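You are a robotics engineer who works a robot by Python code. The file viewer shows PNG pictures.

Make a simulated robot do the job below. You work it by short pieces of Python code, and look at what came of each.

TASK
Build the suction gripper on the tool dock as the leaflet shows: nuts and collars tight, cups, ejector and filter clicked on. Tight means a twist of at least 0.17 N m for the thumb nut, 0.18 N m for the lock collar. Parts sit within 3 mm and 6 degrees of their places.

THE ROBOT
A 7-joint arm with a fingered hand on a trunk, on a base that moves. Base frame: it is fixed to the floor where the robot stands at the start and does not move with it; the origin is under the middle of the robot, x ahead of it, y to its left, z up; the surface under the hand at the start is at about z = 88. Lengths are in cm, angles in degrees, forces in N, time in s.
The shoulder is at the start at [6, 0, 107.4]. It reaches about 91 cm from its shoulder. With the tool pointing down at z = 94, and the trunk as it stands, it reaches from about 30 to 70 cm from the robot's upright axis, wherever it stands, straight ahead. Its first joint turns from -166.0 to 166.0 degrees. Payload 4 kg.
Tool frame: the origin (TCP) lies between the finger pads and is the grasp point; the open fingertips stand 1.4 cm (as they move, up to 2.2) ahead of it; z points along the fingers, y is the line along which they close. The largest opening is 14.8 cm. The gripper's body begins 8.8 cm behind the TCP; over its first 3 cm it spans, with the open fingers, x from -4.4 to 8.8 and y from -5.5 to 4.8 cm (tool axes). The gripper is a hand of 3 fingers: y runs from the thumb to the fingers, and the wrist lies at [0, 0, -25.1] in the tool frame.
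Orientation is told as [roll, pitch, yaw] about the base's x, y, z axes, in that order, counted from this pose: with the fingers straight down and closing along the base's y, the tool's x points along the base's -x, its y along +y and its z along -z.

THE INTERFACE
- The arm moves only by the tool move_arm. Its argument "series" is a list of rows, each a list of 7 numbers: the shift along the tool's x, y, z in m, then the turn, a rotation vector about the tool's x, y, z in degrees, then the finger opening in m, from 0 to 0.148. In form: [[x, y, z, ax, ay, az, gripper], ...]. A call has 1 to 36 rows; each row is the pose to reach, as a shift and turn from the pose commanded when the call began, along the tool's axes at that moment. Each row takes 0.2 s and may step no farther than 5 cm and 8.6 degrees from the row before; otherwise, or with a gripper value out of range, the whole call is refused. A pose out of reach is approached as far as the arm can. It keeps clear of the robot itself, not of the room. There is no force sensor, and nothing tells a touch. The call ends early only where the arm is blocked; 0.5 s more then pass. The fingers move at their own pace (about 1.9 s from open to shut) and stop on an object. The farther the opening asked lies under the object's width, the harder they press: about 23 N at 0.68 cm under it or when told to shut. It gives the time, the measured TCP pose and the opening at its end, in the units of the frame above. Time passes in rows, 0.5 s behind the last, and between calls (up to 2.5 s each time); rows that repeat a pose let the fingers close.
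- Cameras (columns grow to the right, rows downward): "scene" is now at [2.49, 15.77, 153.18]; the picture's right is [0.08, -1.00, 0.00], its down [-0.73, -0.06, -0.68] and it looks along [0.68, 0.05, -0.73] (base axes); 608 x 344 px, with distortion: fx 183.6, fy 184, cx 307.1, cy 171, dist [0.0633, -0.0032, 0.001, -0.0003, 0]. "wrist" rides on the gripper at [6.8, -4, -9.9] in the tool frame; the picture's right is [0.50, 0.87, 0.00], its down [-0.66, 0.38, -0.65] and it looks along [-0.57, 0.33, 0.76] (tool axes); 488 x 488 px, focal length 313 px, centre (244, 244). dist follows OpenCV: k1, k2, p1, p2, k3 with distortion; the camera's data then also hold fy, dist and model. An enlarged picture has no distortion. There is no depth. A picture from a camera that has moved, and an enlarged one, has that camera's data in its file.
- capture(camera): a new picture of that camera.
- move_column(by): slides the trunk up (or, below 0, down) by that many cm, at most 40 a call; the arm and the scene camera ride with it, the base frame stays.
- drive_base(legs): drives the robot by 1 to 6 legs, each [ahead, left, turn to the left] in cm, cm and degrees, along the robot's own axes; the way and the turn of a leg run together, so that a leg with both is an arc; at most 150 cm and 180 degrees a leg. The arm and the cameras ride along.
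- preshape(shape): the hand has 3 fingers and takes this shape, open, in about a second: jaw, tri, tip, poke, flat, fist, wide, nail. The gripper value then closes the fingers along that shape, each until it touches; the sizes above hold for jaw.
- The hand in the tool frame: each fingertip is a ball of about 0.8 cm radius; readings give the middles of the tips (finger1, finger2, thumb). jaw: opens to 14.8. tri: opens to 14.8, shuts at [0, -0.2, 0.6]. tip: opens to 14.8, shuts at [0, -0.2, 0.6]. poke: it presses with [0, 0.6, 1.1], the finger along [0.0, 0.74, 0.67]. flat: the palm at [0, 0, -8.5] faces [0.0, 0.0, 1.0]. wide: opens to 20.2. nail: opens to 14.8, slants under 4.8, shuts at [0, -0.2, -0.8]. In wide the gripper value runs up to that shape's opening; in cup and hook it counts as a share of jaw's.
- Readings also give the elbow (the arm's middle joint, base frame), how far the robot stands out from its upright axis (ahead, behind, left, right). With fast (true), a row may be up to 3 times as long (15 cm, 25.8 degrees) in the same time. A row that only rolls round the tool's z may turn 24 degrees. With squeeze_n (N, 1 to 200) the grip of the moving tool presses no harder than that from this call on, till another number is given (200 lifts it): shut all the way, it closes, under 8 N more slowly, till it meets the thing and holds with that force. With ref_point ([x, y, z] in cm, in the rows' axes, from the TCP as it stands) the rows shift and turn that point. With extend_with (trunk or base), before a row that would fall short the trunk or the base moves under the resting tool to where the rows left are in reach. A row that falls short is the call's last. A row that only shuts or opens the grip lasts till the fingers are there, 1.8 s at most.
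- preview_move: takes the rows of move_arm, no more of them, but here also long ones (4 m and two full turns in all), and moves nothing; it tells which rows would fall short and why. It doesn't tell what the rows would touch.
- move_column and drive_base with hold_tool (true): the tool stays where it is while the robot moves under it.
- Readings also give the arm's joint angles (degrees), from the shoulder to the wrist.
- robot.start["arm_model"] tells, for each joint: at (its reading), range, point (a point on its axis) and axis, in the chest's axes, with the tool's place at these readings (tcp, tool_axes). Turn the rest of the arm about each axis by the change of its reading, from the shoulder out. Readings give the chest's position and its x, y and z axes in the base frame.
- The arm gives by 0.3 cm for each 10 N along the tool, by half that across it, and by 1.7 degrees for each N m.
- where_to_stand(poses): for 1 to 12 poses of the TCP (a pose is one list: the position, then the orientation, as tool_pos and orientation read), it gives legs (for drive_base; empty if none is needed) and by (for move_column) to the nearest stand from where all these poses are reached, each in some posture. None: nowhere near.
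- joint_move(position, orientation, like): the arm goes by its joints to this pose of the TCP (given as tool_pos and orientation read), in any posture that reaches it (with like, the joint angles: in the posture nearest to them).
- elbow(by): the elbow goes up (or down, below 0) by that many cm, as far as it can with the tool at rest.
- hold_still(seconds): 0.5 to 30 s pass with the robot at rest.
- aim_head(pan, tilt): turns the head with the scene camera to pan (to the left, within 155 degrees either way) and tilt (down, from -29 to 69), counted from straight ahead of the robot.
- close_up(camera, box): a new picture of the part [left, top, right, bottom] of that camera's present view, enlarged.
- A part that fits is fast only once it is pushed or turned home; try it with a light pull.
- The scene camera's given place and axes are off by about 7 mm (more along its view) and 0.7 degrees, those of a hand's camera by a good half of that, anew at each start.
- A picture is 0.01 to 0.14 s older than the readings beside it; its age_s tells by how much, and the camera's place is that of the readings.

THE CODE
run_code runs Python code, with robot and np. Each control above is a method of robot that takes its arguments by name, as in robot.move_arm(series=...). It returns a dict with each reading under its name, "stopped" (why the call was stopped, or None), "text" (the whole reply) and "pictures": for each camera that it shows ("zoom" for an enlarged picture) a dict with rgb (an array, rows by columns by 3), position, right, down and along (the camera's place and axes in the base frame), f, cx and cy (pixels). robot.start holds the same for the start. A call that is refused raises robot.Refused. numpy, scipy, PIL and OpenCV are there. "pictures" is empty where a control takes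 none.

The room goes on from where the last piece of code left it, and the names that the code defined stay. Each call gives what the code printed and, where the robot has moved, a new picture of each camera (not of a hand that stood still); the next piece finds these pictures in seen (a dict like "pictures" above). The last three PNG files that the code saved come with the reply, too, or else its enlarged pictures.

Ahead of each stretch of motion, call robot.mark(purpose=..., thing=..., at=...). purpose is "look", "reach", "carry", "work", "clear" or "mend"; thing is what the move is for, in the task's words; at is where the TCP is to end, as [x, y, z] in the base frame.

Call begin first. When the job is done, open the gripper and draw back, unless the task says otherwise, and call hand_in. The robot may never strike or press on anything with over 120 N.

Request:
begin()

```text
The code runs in /workdir/runs/start0.
time: 0.0
tool_pos: [26.6, -21.48, 116.45]
orientation: [0.0, 0.0, 0.0]
opening: 14.79
shape: jaw
fingertips: [[7.07, 4.05, 0.63], [-7.1, 4.06, 0.57], [-0.02, -8.21, 0.6]]
joint angles: [-8.2, -16.4, -42.4, 106.7, -11.0, 85.7, -122.2]
elbow: [-0.27, -3.46, 140.43]
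trunk travel left (down, up): [-50.9, 8.1]
robot x, y, heading: [-0.13, 0.01, 0.2]
stands out: [34.9, 28.5, 33.4, 30.4]
chest position: [-0.05, -0.0, 107.42]
chest axes: [[1.0, 0.0, 0.0], [0.0, 1.0, 0.0], [0.0, 0.0, 1.0]]
head pan, tilt: [4.6, 47.0]
at 0 s; pictures: scene, wrist
```

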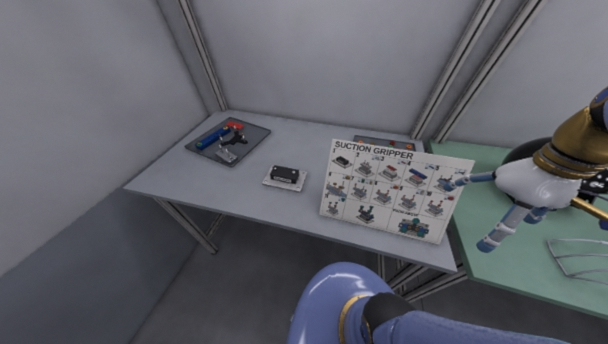

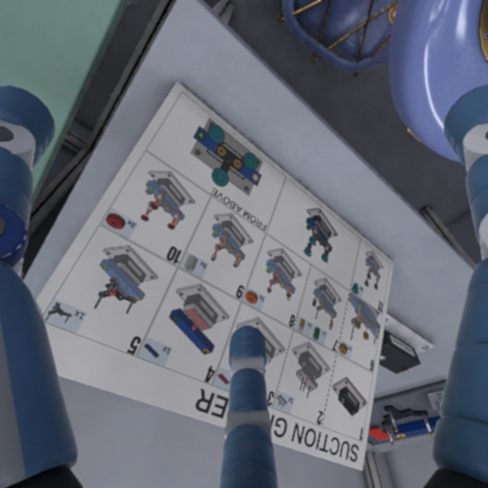

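```python
import os, json
from PIL import Image
print(os.getcwd())
print({k:v for k,v in robot.start.items() if k not in ('pictures',)})
def save(p,name,scale=1):
    im=Image.fromarray(p['rgb'])
    if scale!=1: im=im.resize((int(im.width*scale),int(im.height*scale)),Image.LANCZOS)
    im.save(name)
r=robot.close_up(camera='scene',box=[315,130,480,250]); p=r['pictures']['zoom']; print(p['rgb'].shape, {k:v for k,v in p.items() if k!='rgb'}); save(p,'a.png')
r=robot.close_up(camera='scene',box=[180,105,280,175]); save(r['pictures']['zoom'],'b.png')
r=robot.close_up(camera='scene',box=[250,150,320,200]); save(r['pictures']['zoom'],'c.png')
```

```text
/workdir/runs/start0
{'stopped': None, 'text': 'time: 0.0\ntool_pos: [26.6, -21.48, 116.45]\norientation: [0.0, 0.0, 0.0]\nopening: 14.79\nshape: jaw\nfingertips: [[7.07, 4.05, 0.63], [-7.1, 4.06, 0.57], [-0.02, -8.21, 0.6]]\njoint angles: [-8.2, -16.4, -42.4, 106.7, -11.0, 85.7, -122.2]\nelbow: [-0.27, -3.46, 140.43]\ntrunk travel left (down, up): [-50.9, 8.1]\nrobot x, y, heading: [-0.13, 0.01, 0.2]\nstands out: [34.9, 28.5, 33.4, 30.4]\nchest position: [-0.05, -0.0, 107.42]\nchest axes: [[1.0, 0.0, 0.0], [0.0, 1.0, 0.0], [0.0, 0.0, 1.0]]\nhead pan, tilt: [4.6, 47.0]', 'time': 0.0, 'tool_pos': [26.6, -21.48, 116.45], 'orientation': [0.0, 0.0, 0.0], 'opening': 14.79, 'shape': 'jaw', 'fingertips': [[7.07, 4.05, 0.63], [-7.1, 4.06, 0.57], [-0.02, -8.21, 0.6]], 'joint angles': [-8.2, -16.4, -42.4, 106.7, -11.0, 85.7, -122.2], 'elbow': [-0.27, -3.46, 140.43], 'trunk travel left (down, up)': [-50.9, 8.1], 'robot x, y, heading': [-0.13, 0.01, 0.2], 'stands out': [34.9, 28.5, 33.4, 30.4], 'chest position': [-0.05, -0.0, 107.42], 'chest axes': [[1.0, 0.0, 0.0], [0.0, 1.0, 0.0], [0.0, 0.0, 1.0]], 'head pan, tilt': [4.6, 47.0], 'arm_model':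 {'at': [-8.22, -16.4, -42.43, 106.69, -11.01, 85.65, -122.17], 'range': [[-164.0, 164.0], [-84.0, 118.0], [-147.0, 147.0], [2.0, 147.0], [-164.0, 164.0], [-115.0, 115.0], [-172.0, 172.0]], 'point': [[6.0, 0.0, -16.17], [6.0, 0.0, 0.02], [3.18, -0.41, 9.71], [-0.49, -3.43, 33.07], [8.1, -9.66, 35.86], [26.66, -21.34, 34.19], [26.66, -21.34, 27.19]], 'axis': [[0.0, 0.0, -1.0], [-0.143, 0.9897, 0.0], [-0.2794, -0.0404, 0.9593], [0.535, 0.8231, 0.1905], [0.8439, -0.531, -0.0759], [0.5326, 0.8464, 0.0], [-0.0001, 0.0, -1.0]], 'slides': [False, False, False, False, False, False, False], 'tcp': [26.66, -21.34, 9.12], 'tool_axes': [[-1.0, 0.0002, 0.0001], [0.0002, 1.0, 0.0], [-0.0001, 0.0, -1.0]]}}
(346, 608, 3) {'position': array([  2.49,  15.77, 153.18]), 'right': array([ 0.0796, -0.9968,  0.    ]), 'down': array([-0.7292, -0.0582, -0.6818]), 'along': array([ 0.6797,  0.0542, -0.7315]), 'f': 535.0, 'cx': 52.5, 'cy': 118.7, 'age_s': 0.017}
at 0 s; pictures: a.png, b.png, c.png
```

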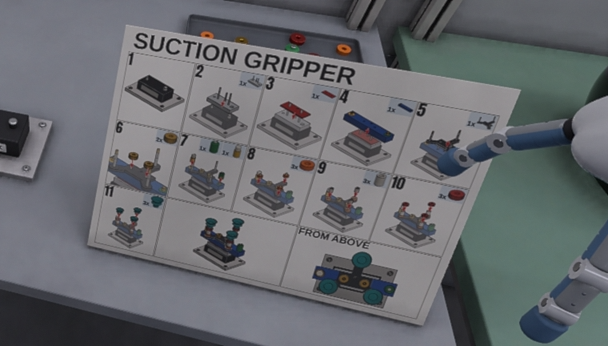

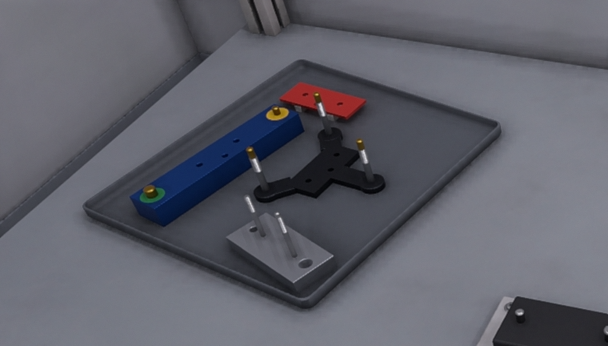

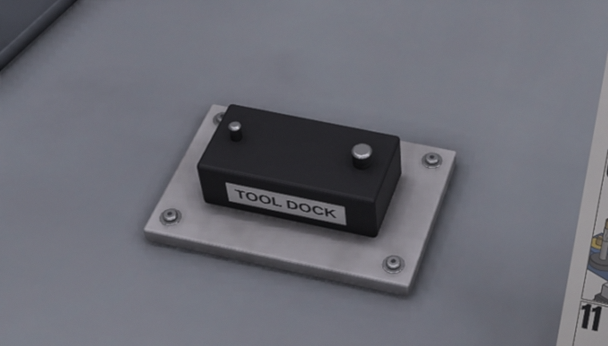

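```python
def zoom(cam,box,name=None,scale=1):
    r=robot.close_up(camera=cam,box=box); p=r['pictures']['zoom']
    if name: save(p,name,scale)
    return p
zoom('scene',[328,145,388,181],'a.png',2)
zoom('scene',[375,150,435,190],'b.png',2)
zoom('scene',[415,158,475,198],'c.png',2)
```

```text
at 0 s; pictures: a.png, b.png, c.png
```

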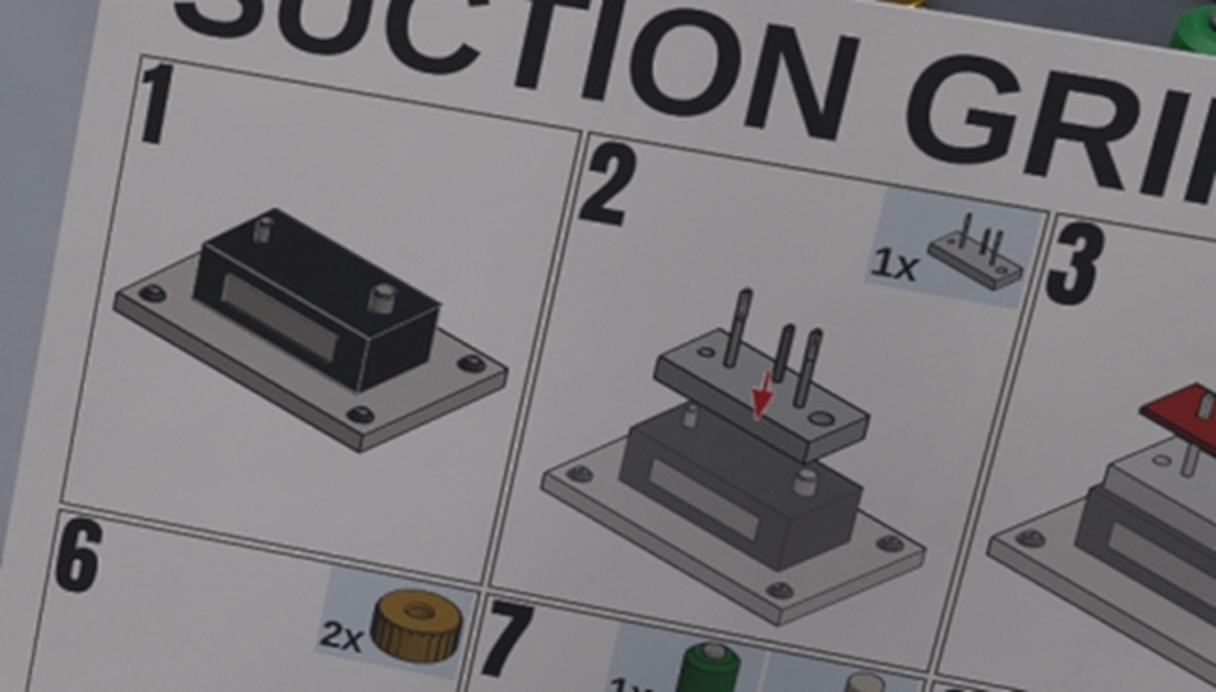

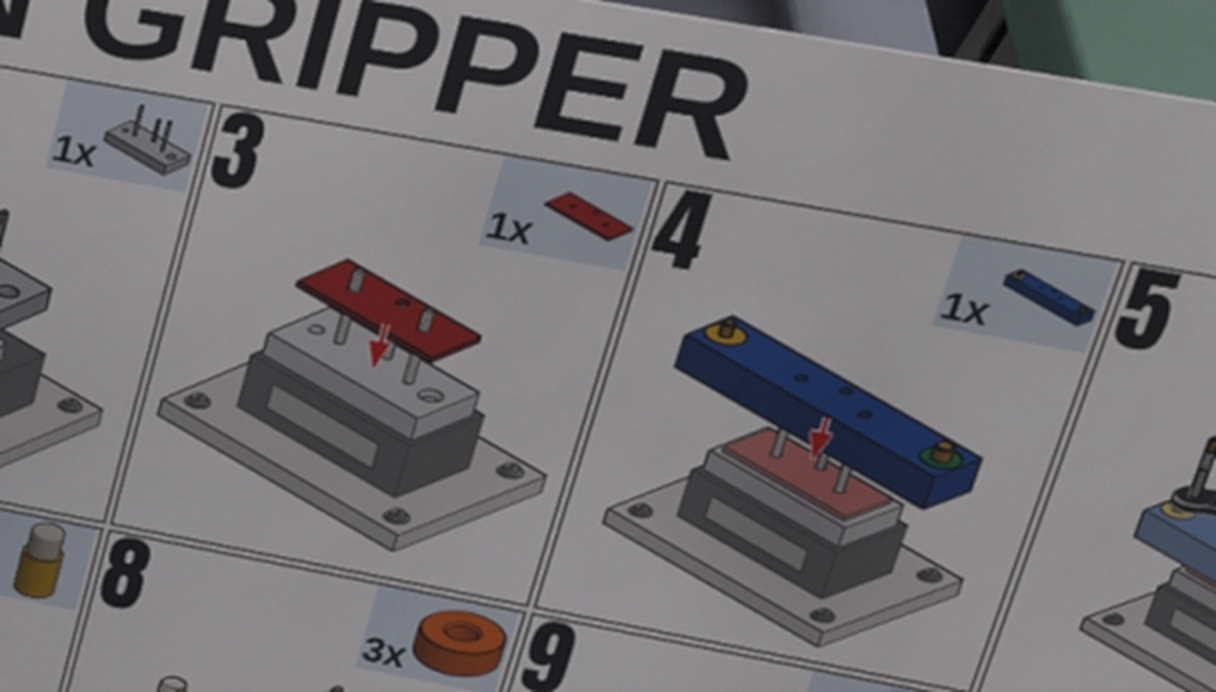

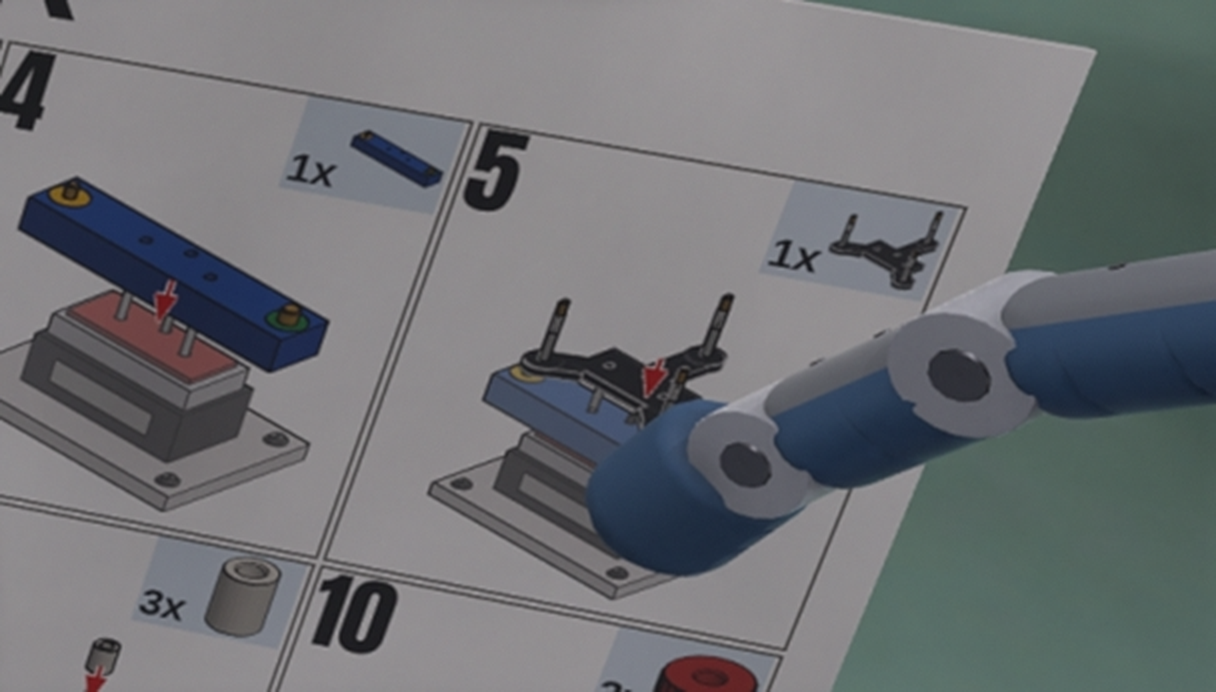

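```python
zoom('scene',[320,172,380,206],'a.png',2)
zoom('scene',[370,180,430,214],'b.png',2)
zoom('scene',[400,186,460,220],'c.png',2)
```

```text
at 0 s; pictures: a.png, b.png, c.png
```

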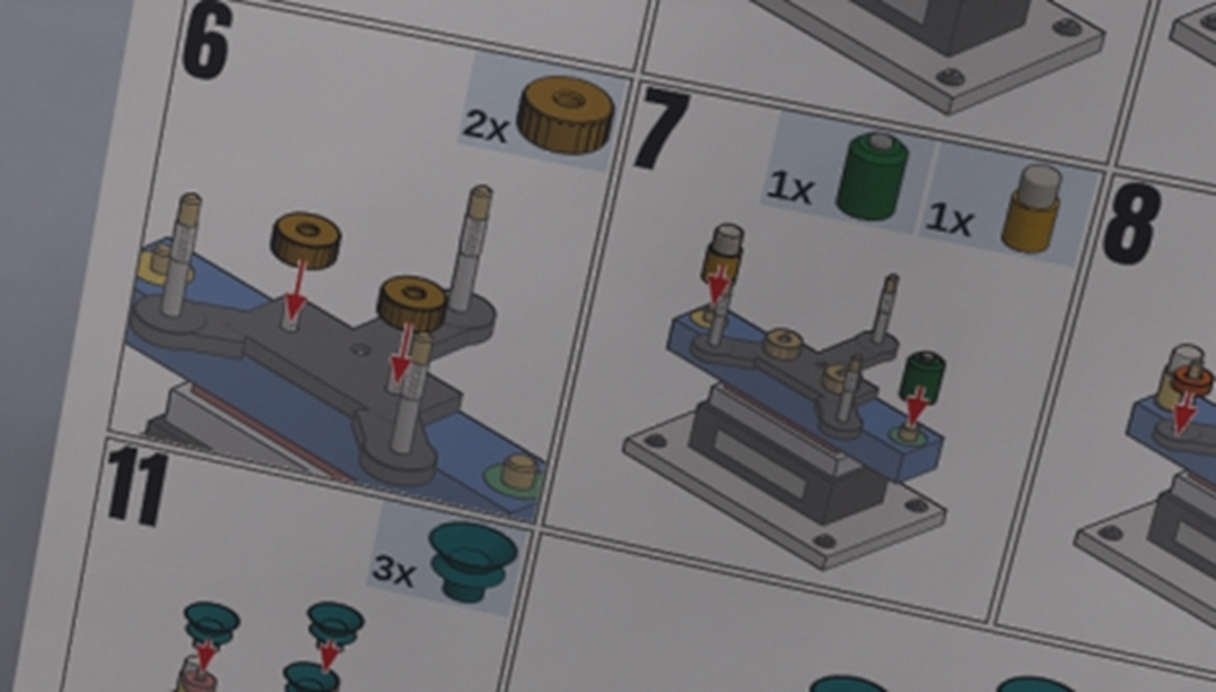

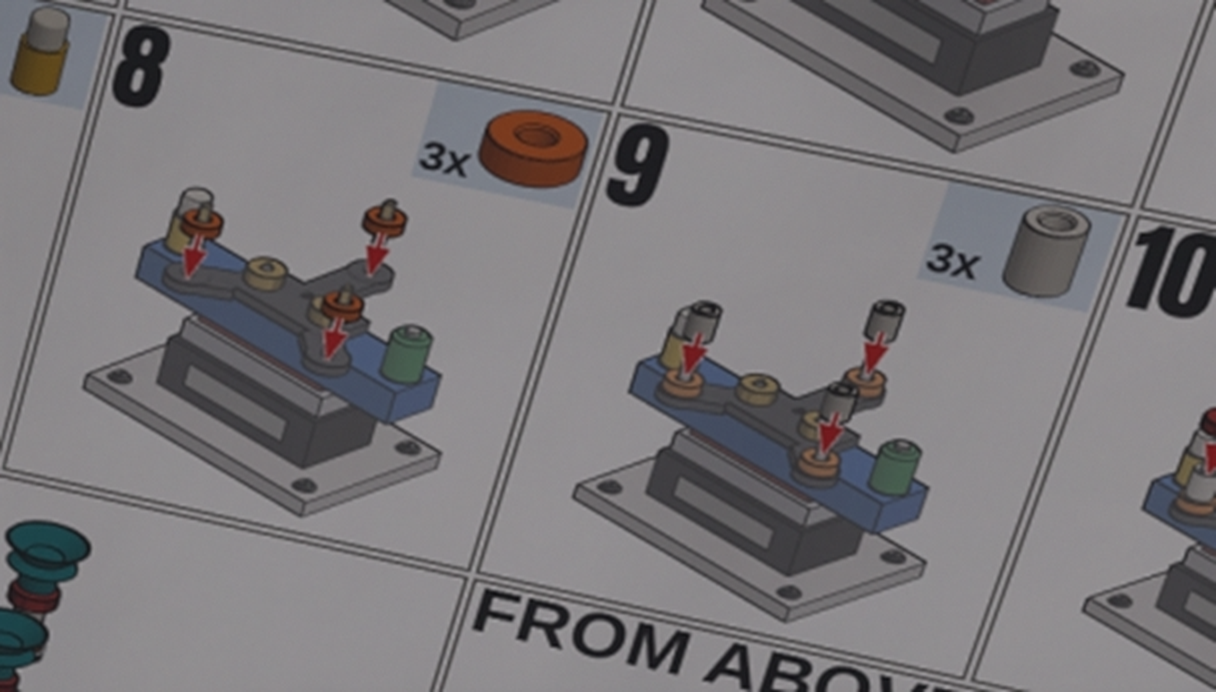

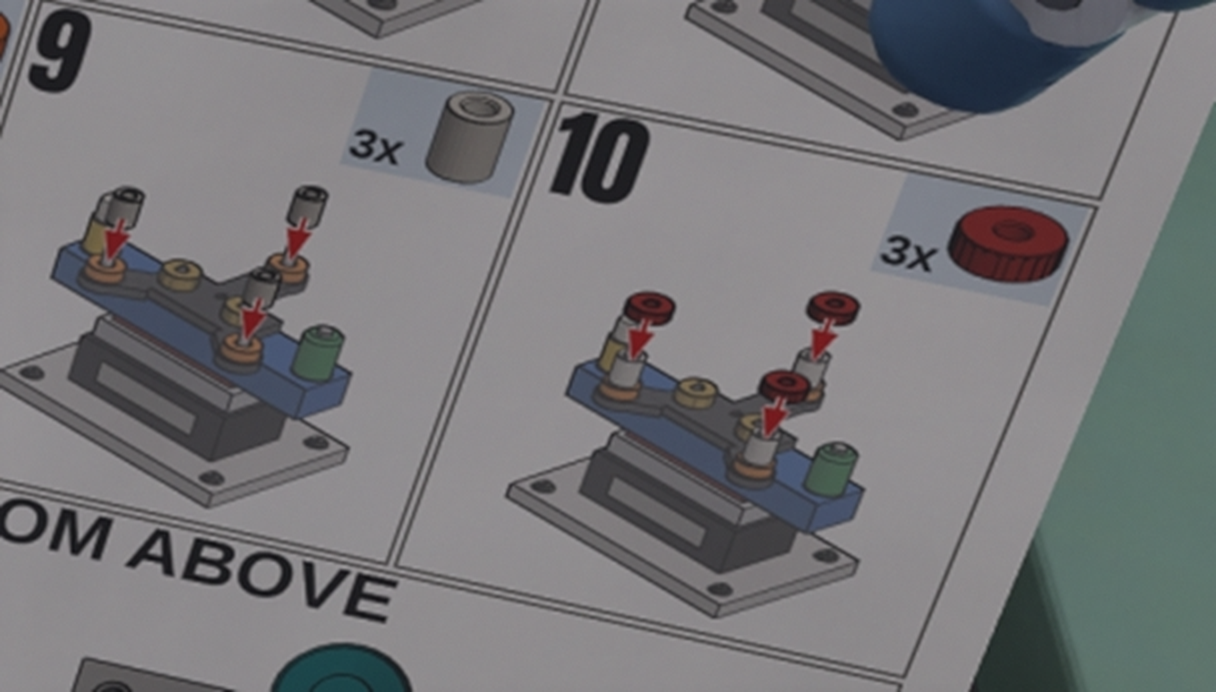

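```python
zoom('scene',[318,194,388,232],'a.png',2)
zoom('scene',[385,206,445,243],'b.png',2)
zoom('scene',[350,125,420,162],'c.png',2)
```

```text
at 0 s; pictures: a.png, b.png, c.png
```

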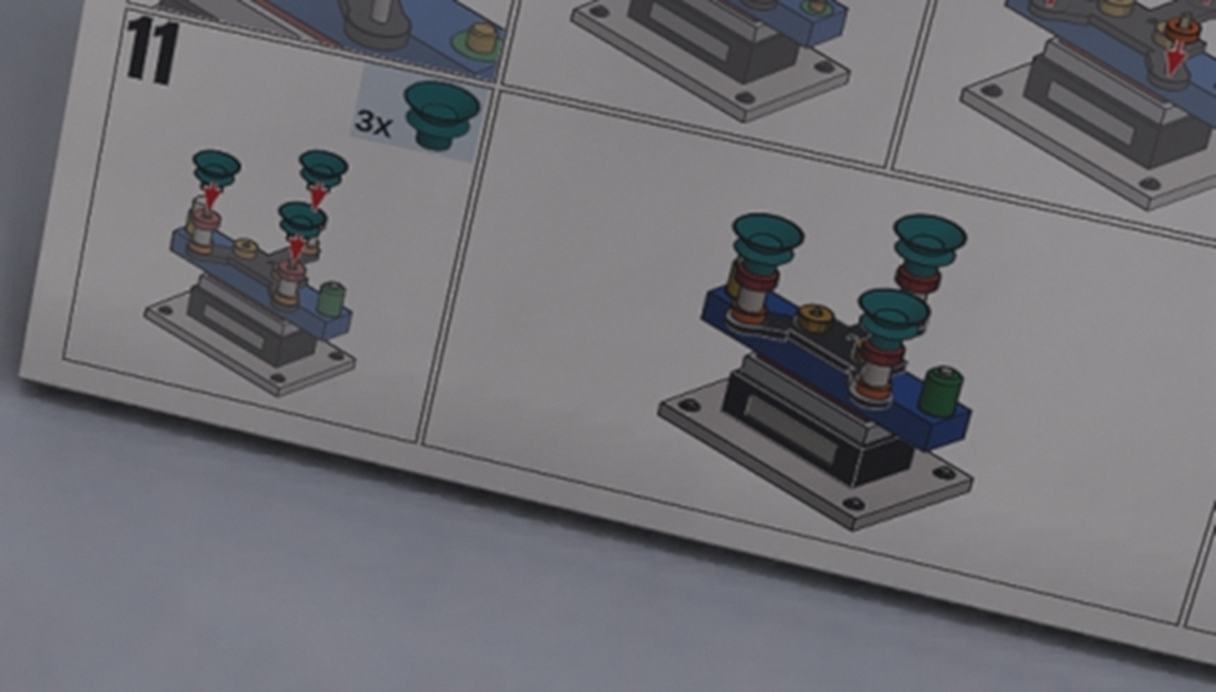

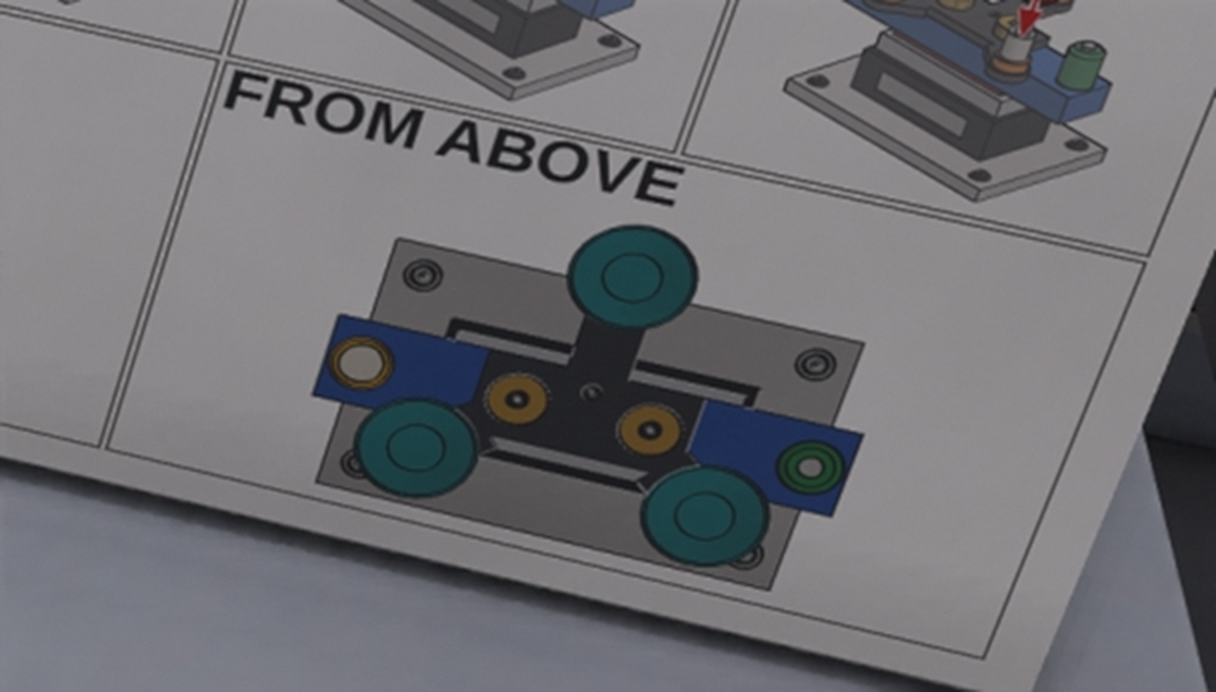

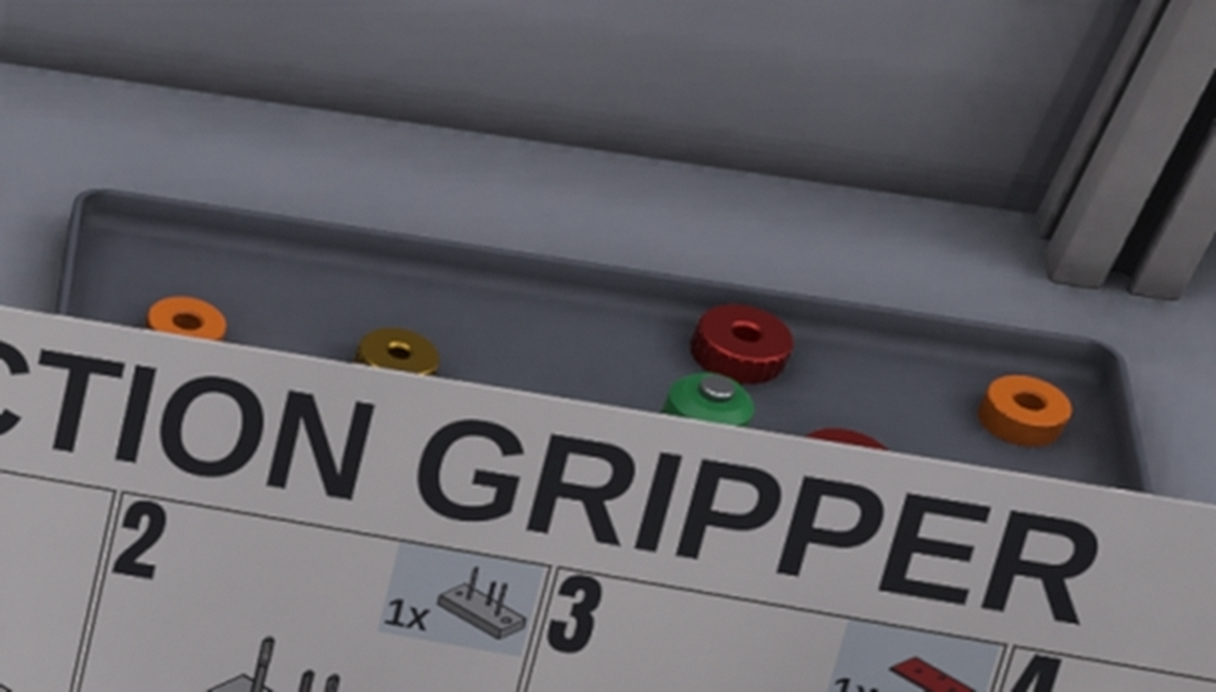

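```python
import cv2
from scipy.spatial.transform import Rotation as Rot
S0=robot.start['pictures']['scene']; W0=robot.start['pictures']['wrist']
print({k:v for k,v in S0.items() if k!='rgb'}); print({k:v for k,v in W0.items() if k!='rgb'})
def ray(p,u,v):
    fx=p['f']; fy=p.get('fy',fx)
    if 'dist' in p and p['dist'] is not None:
        K=np.array([[fx,0,p['cx']],[0,fy,p['cy']],[0,0,1.]])
        x,y=cv2.undistortPoints(np.array([[[u,v]]],float),K,np.array(p['dist'],float))[0,0]
    else:
        x=(u-p['cx'])/fx; y=(v-p['cy'])/fy
    d=np.array(p['right'])*x+np.array(p['down'])*y+np.array(p['along'])
    return np.array(p['position'],float), d/np.linalg.norm(d)
def onz(p,u,v,z):
    o,d=ray(p,u,v); return o+d*(z-o[2])/d[2]
def proj(p,X):
    X=np.atleast_2d(X)-np.array(p['position'])
    c=np.stack([X@p['right'],X@p['down'],X@p['along']],1)
    fx=p['f']; fy=p.get('fy',fx)
    if 'dist' in p and p['dist'] is not None:
        K=np.array([[fx,0,p['cx']],[0,fy,p['cy']],[0,0,1.]])
        return cv2.projectPoints(c,np.zeros(3),np.zeros(3),K,np.array(p['dist'],float))[0][:,0]
    return np.stack([c[:,0]/c[:,2]*fx+p['cx'],c[:,1]/c[:,2]*fy+p['cy']],1)
def tri(obs):
    A=np.zeros((3,3));b=np.zeros(3)
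    rs=[ray(*o) for o in obs]
    for o,d in rs:
        M=np.eye(3)-np.outer(d,d);A+=M;b+=M@o
    X=np.linalg.solve(A,b)
    return X,[np.linalg.norm((np.eye(3)-np.outer(d,d))@(X-o)) for o,d in rs]
for n,(u,v) in dict(tabFL=(123,188),tabFR=(457,271),tabBL=(226,109),tabBR=(424,140),dock=(285,178),tray1a=(184,149),tray1b=(229,167),tray1c=(271,130),tray1d=(229,117),leafBL=(319,214),leafBR=(439,244),tray2BL=(354,136),tray2BR=(414,143)).items():
    print(n,onz(S0,u,v,88).round(1))
save(S0,'a.png',2.5)
save(W0,'b.png',2)
```

```text
{'position': array([  2.49,  15.77, 153.18]), 'right': array([ 0.0796, -0.9968,  0.    ]), 'down': array([-0.7292, -0.0582, -0.6818]), 'along': array([ 0.6797,  0.0542, -0.7315]), 'f': 183.6, 'cx': 307.1, 'cy': 171.0, 'fy': 184.0, 'dist': array([ 0.0633, -0.0032,  0.001 , -0.0003,  0.    ]), 'model': 'radial', 'age_s': 0.017}
{'position': array([ 19.78, -25.36, 126.47]), 'right': array([-4.996e-01,  8.663e-01,  4.000e-04]), 'down': array([0.6556, 0.3778, 0.6537]), 'along': array([ 0.5662,  0.3268, -0.7568]), 'f': 312.6, 'cx': 244.0, 'cy': 244.0, 'age_s': 0.02}
tabFL [47.1 97.9 88. ]
tabFR [ 24.5 -29.3  88. ]
tabBL [116.8  81.   88. ]
tabBR [ 91.9 -42.7  88. ]
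dock [57.8 30.6 88. ]
tray1a [73.8 86.9 88. ]
tray1b [62.7 58.9 88. ]
tray1c [95.2 45.2 88. ]
tray1d [107.1  75.3  88. ]
leafBL [40.2 14.  88. ]
leafBR [ 32.5 -27.5  88. ]
tray2BL [93.1 -4.6 88. ]
tray2BR [ 88.8 -36.6  88. ]
at 0 s; pictures: a.png, b.png
```

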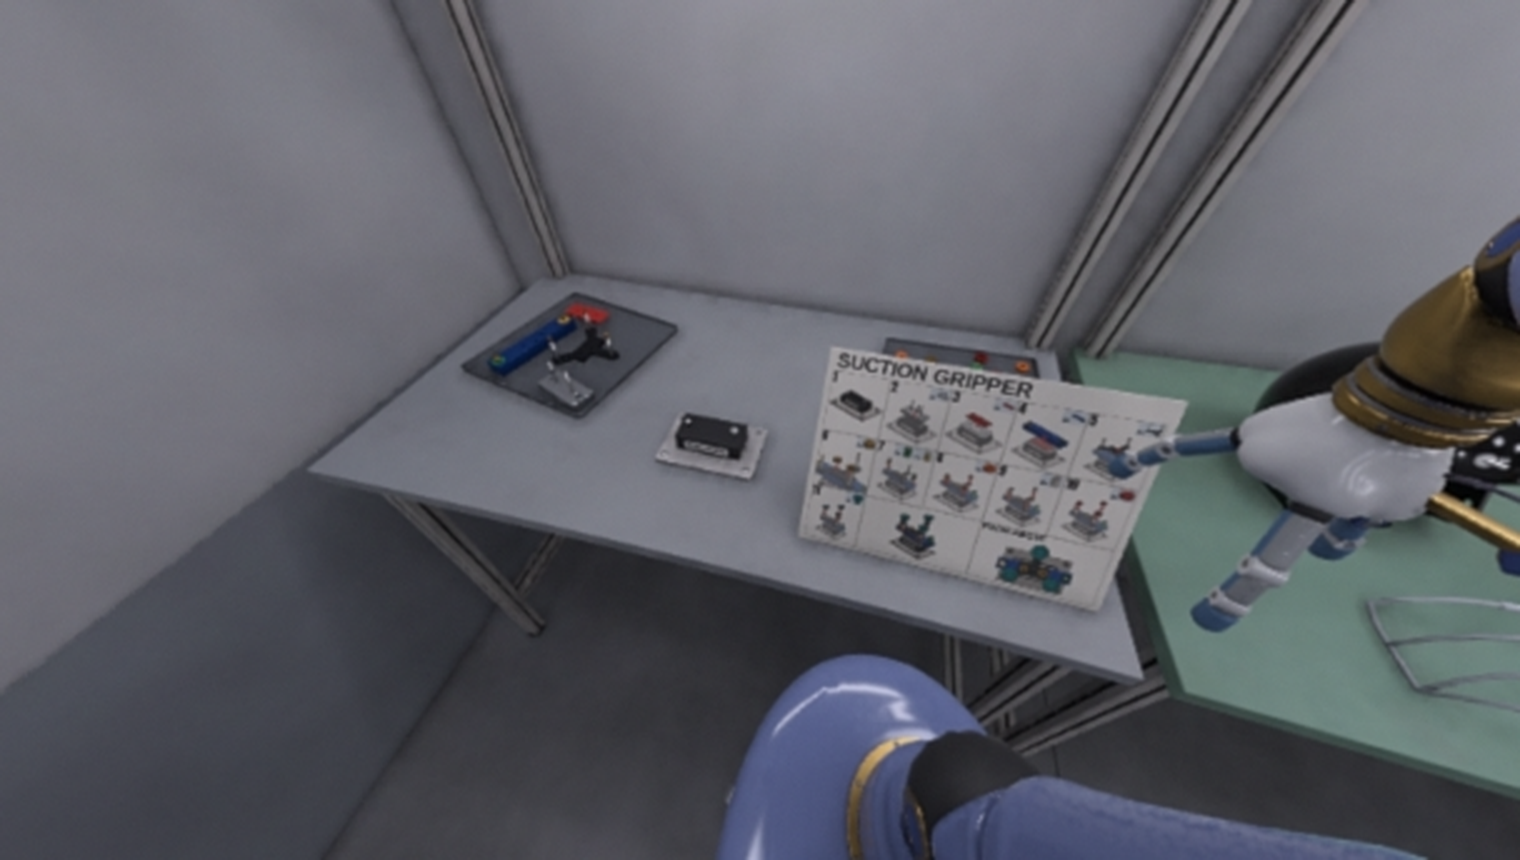

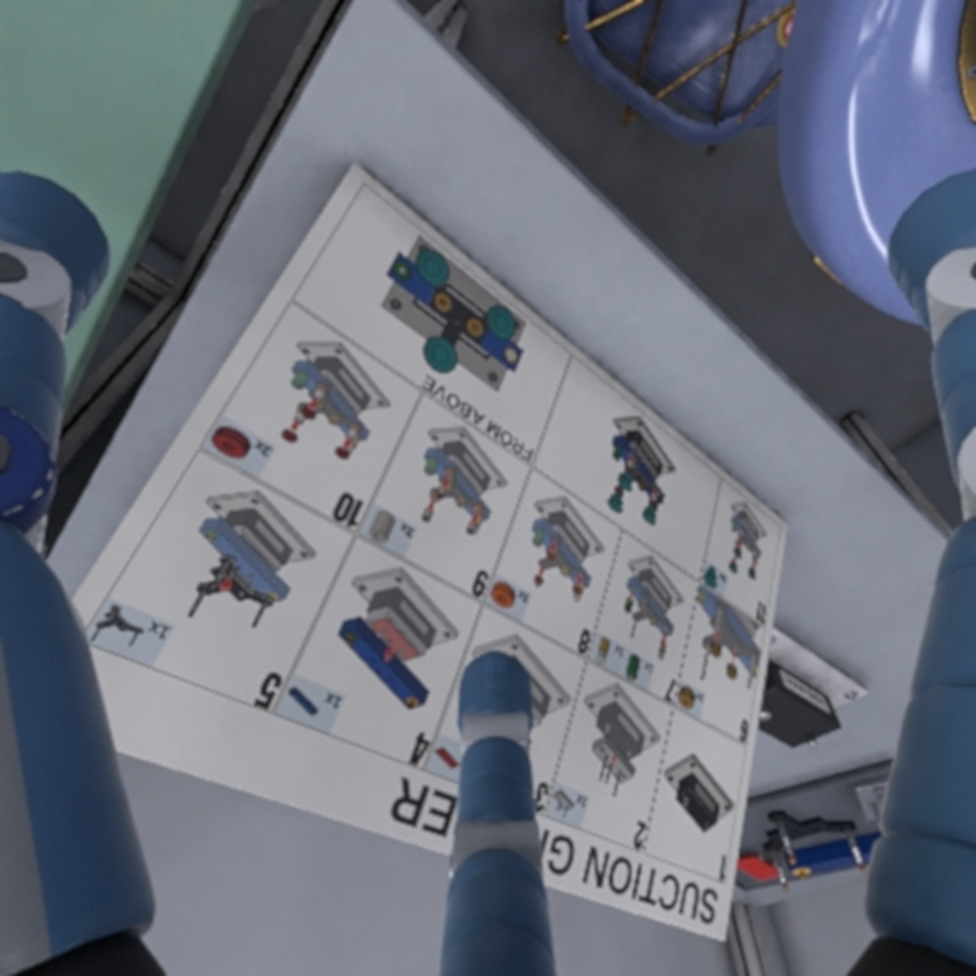

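```python
from PIL import ImageDraw
def grid(p,name,scale=2,step=50,marks=None):
    im=Image.fromarray(p['rgb']).resize((int(p['rgb'].shape[1]*scale),int(p['rgb'].shape[0]*scale)),Image.LANCZOS)
    d=ImageDraw.Draw(im)
    H,W=p['rgb'].shape[:2]
    if step:
        for x in range(0,W,step):
            d.line([((x+.5)*scale,0),((x+.5)*scale,8)],fill=(255,255,0)); d.text(((x+.5)*scale+2,8),str(x),fill=(255,255,0))
        for y in range(0,H,step):
            d.line([(0,(y+.5)*scale),(8,(y+.5)*scale)],fill=(255,255,0)); d.text((10,(y+.5)*scale),str(y),fill=(255,255,0))
    if marks is not None:
        for m in np.atleast_2d(marks):
            x,y=(m[0]+.5)*scale,(m[1]+.5)*scale
            d.line([(x-5,y),(x+5,y)],fill=(255,0,255)); d.line([(x,y-5),(x,y+5)],fill=(255,0,255))
    im.save(name)
for n,s,w in [('TL',(332.3,138.8),(362,470)),('BR',(439.5,244),(178,82)),('BL',(319,214.3),(394,261)),('dockFL',(262,183.5),(433.5,346.5))]:
    print(n,tri([(S0,*s),(W0,*w)]))
Zw=zoom('wrist',[360,300,460,400]); grid(Zw,'a.png',2)
Zs=zoom('scene',[250,150,320,200]); grid(Zs,'b.png',2)
Zw2=zoom('wrist',[360,370,460,470]); grid(Zw2,'c.png',2)
print(robot.where_to_stand(poses=[[55,30,95,0,0,0],[70,64,91,0,0,0]]))
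print(robot.where_to_stand(poses=[[88,-25,90,0,0,0]]))
```

```text
TL (array([ 53.360217  ,  11.26634806, 115.18795169]), [np.float64(0.0842010659918166), np.float64(0.08420106599180134)])
BR (array([ 31.61631511, -27.03510319,  88.92979304]), [np.float64(0.4567960820032663), np.float64(0.4567960820032595)])
BL (array([38.80579789, 14.05059204, 89.44074824]), [np.float64(0.38499241194197564), np.float64(0.3849924119419742)])
dockFL (array([51.62158664, 39.45491669, 90.50690674]), [np.float64(0.08817318549830852), np.float64(0.08817318549830841)])
{'stopped': None, 'text': 'legs: [[15.0, 45.0, 0.0]]\nby: 0.0', 'legs': [[15.0, 45.0, 0.0]], 'by': 0.0, 'pictures': {}}
{'stopped': None, 'text': 'legs: None\nby: None', 'legs': None, 'by': None, 'pictures': {}}
at 0 s; pictures: scene, wrist, a.png, b.png, c.png
```

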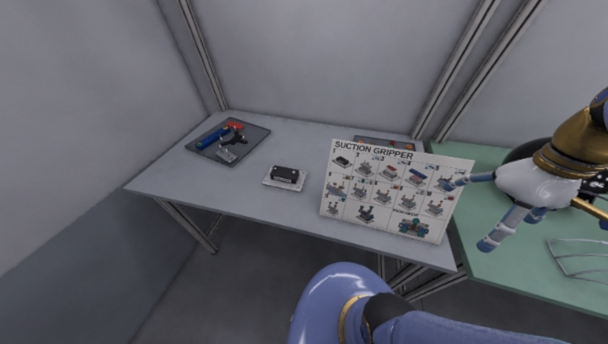

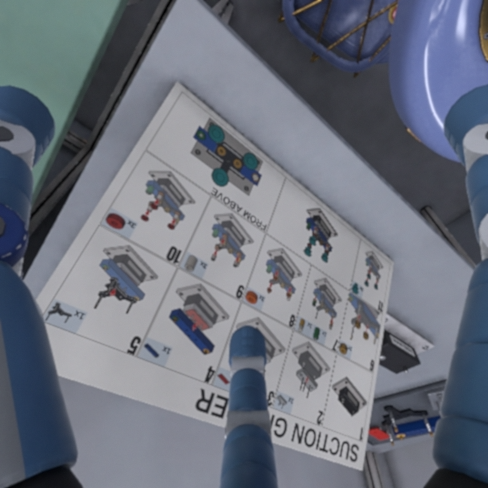

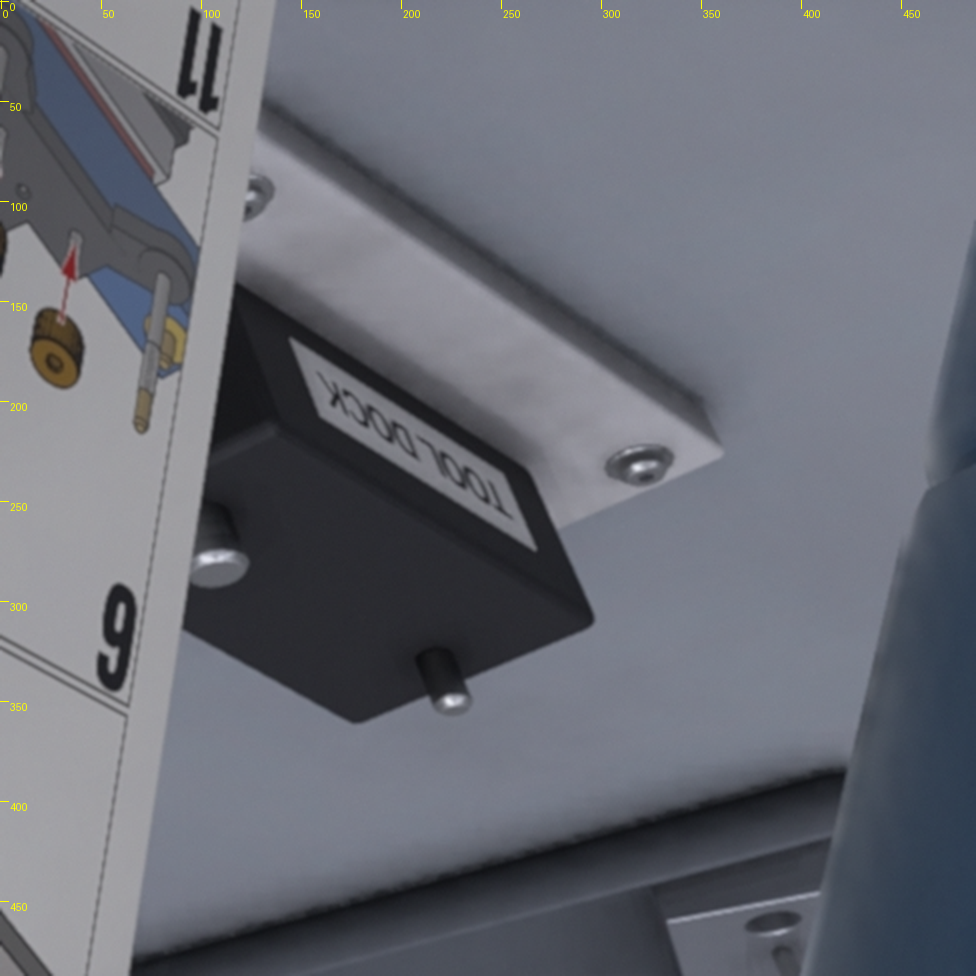

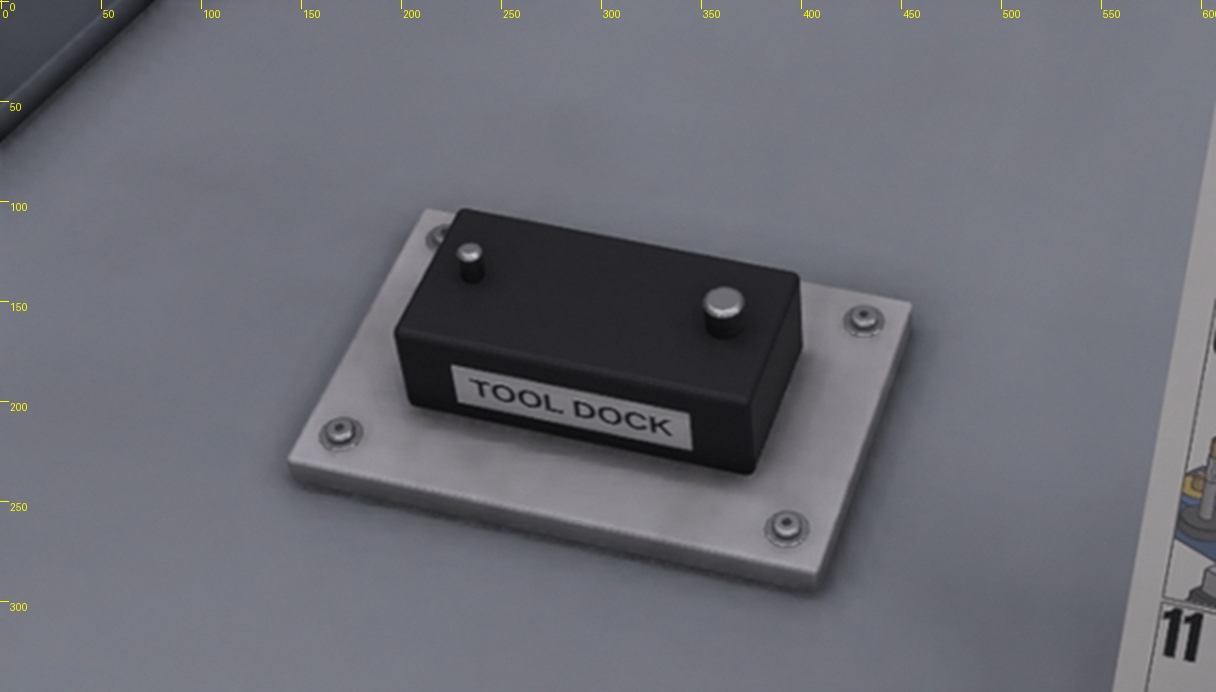

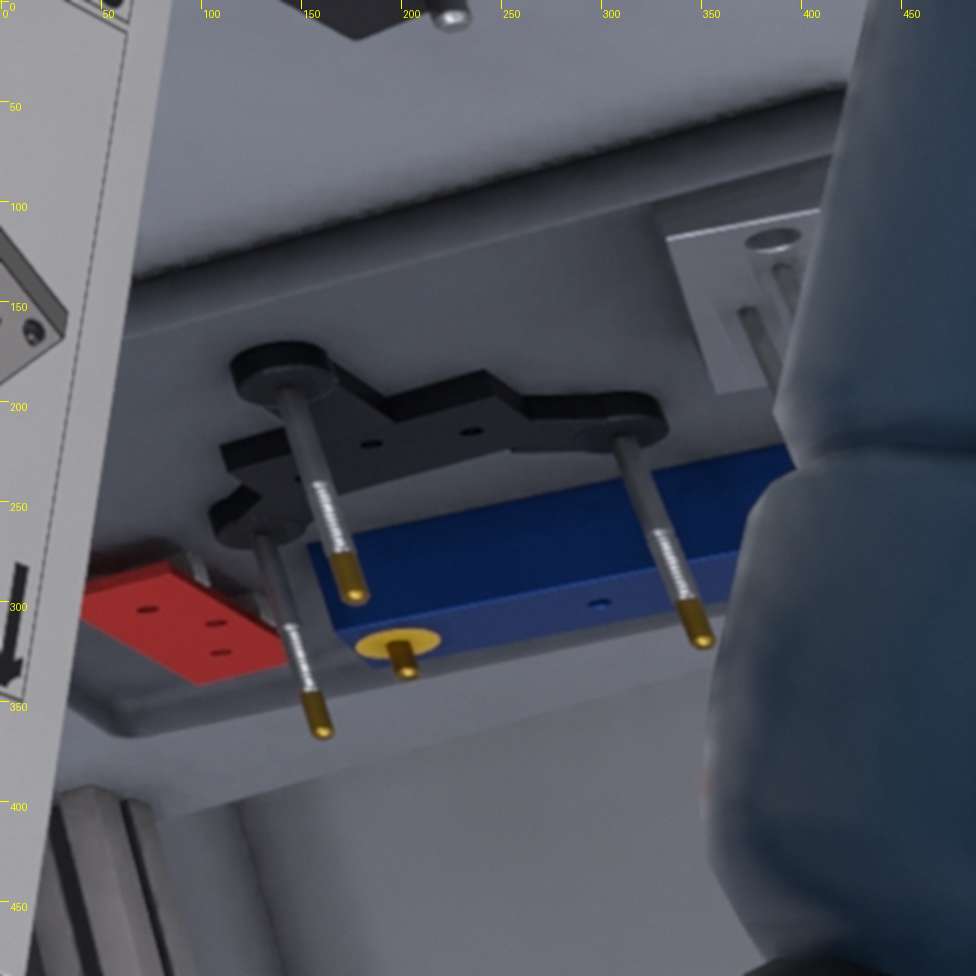

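```python
import time
for n,(u,v,z) in dict(gasket=(235,126,90.5),manifold=(212,138,91),frame=(233,141,89),plate=(226,156,89.5),orange1=(360.7,141,89.3),red=(393,145,89.3),orange2=(409,148,89.3)).items():
    P=onz(S0,u,v,z); print(n,P.round(1))
    for ori in ([0,0,0],[0,-15,0],[0,-30,0]):
        r=robot.where_to_stand(poses=[list(P.round(1))+ori]); print('   ',ori,r['legs'],r['by'])
```

```text
gasket [93.7 66.1 90.5]
    [0, 0, 0] [[37.5, 60.0, 0.0]] -20.0
    [0, -15, 0] [[37.5, 52.5, 0.0]] -20.0
    [0, -30, 0] [[37.5, 37.5, 0.0]] -20.0
manifold [80.6 73.9 91. ]
    [0, 0, 0] [[37.5, 52.5, 0.0]] -20.0
    [0, -15, 0] [[37.5, 45.0, 0.0]] -20.0
    [0, -30, 0] [[15.0, 52.5, 0.0]] 0.0
frame [81.6 63.4 89. ]
    [0, 0, 0] [[37.5, 37.5, 0.0]] -20.0
    [0, -15, 0] [[37.5, 30.0, 0.0]] -20.0
    [0, -30, 0] [[15.0, 45.0, 0.0]] 0.0
plate [68.7 62.2 89.5]
    [0, 0, 0] [[15.0, 45.0, 0.0]] 0.0
    [0, -15, 0] [[15.0, 37.5, 0.0]] -10.0
    [0, -30, 0] [[7.5, 30.0, 0.0]] 0.0
orange1 [86.9 -7.4 89.3]
    [0, 0, 0] [[30.0, 7.5, 0.0]] -20.0
    [0, -15, 0] [[30.0, 7.5, 0.0]] -20.0
    [0, -30, 0] [[22.5, 7.5, 0.0]] -20.0
red [ 84.6 -24.2  89.3]
    [0, 0, 0] None None
    [0, -15, 0] [[30.0, 7.5, 0.0]] -20.0
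    [0, -30, 0] [[30.0, 7.5, 0.0]] -20.0
orange2 [ 82.7 -31.7  89.3]
    [0, 0, 0] None None
    [0, -15, 0] [[30.0, 7.5, 0.0]] -20.0
    [0, -30, 0] [[30.0, 7.5, 0.0]] -20.0
at 0 s; pictures: scene, wrist
```

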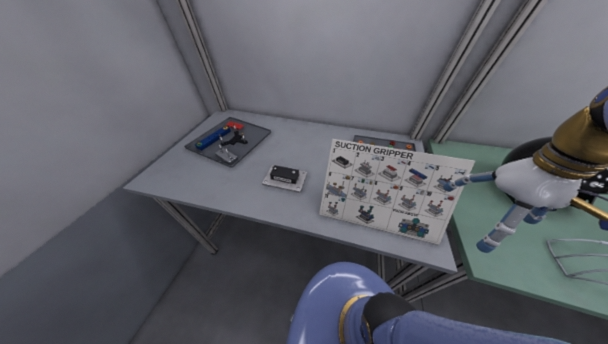

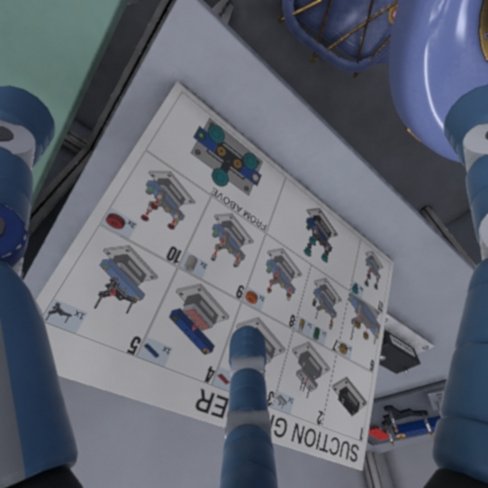

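```python
robot.mark(purpose='look',thing='room for the base at the table',at=[26.6,-21.5,116.5])
r=robot.aim_head(pan=0,tilt=69); print(r['text'])
S1=robot.capture(camera='scene')['pictures']['scene']; grid(S1,'a.png',2.5)
print({k:v for k,v in S1.items() if k!='rgb'})
```

```text
time: 1.2
tool_pos: [26.6, -21.48, 116.45]
orientation: [0.0, 0.0, 0.0]
opening: 14.79
shape: jaw
fingertips: [[7.07, 4.05, 0.63], [-7.1, 4.06, 0.57], [-0.02, -8.21, 0.6]]
joint angles: [-8.2, -16.4, -42.4, 106.7, -11.0, 85.7, -122.2]
elbow: [-0.27, -3.46, 140.43]
trunk travel left (down, up): [-50.9, 8.1]
robot x, y, heading: [-0.13, 0.01, 0.2]
stands out: [34.9, 28.5, 32.9, 30.4]
chest position: [-0.05, -0.0, 107.42]
chest axes: [[1.0, 0.0, 0.0], [0.0, 1.0, 0.0], [0.0, 0.0, 1.0]]
head pan, tilt: [0.1, 68.8]
{'position': array([-1.200e-01,  1.510e+01,  1.504e+02]), 'right': array([ 0.0014, -1.    ,  0.    ]), 'down': array([-0.9323, -0.0013, -0.3617]), 'along': array([ 3.617e-01,  5.000e-04, -9.323e-01]), 'f': 183.6, 'cx': 307.1, 'cy': 171.0, 'fy': 184.0, 'dist': array([ 0.0633, -0.0032,  0.001 , -0.0003,  0.    ]), 'model': 'radial', 'age_s': 0.034}
at 1 s; pictures: scene, wrist, a.png
```

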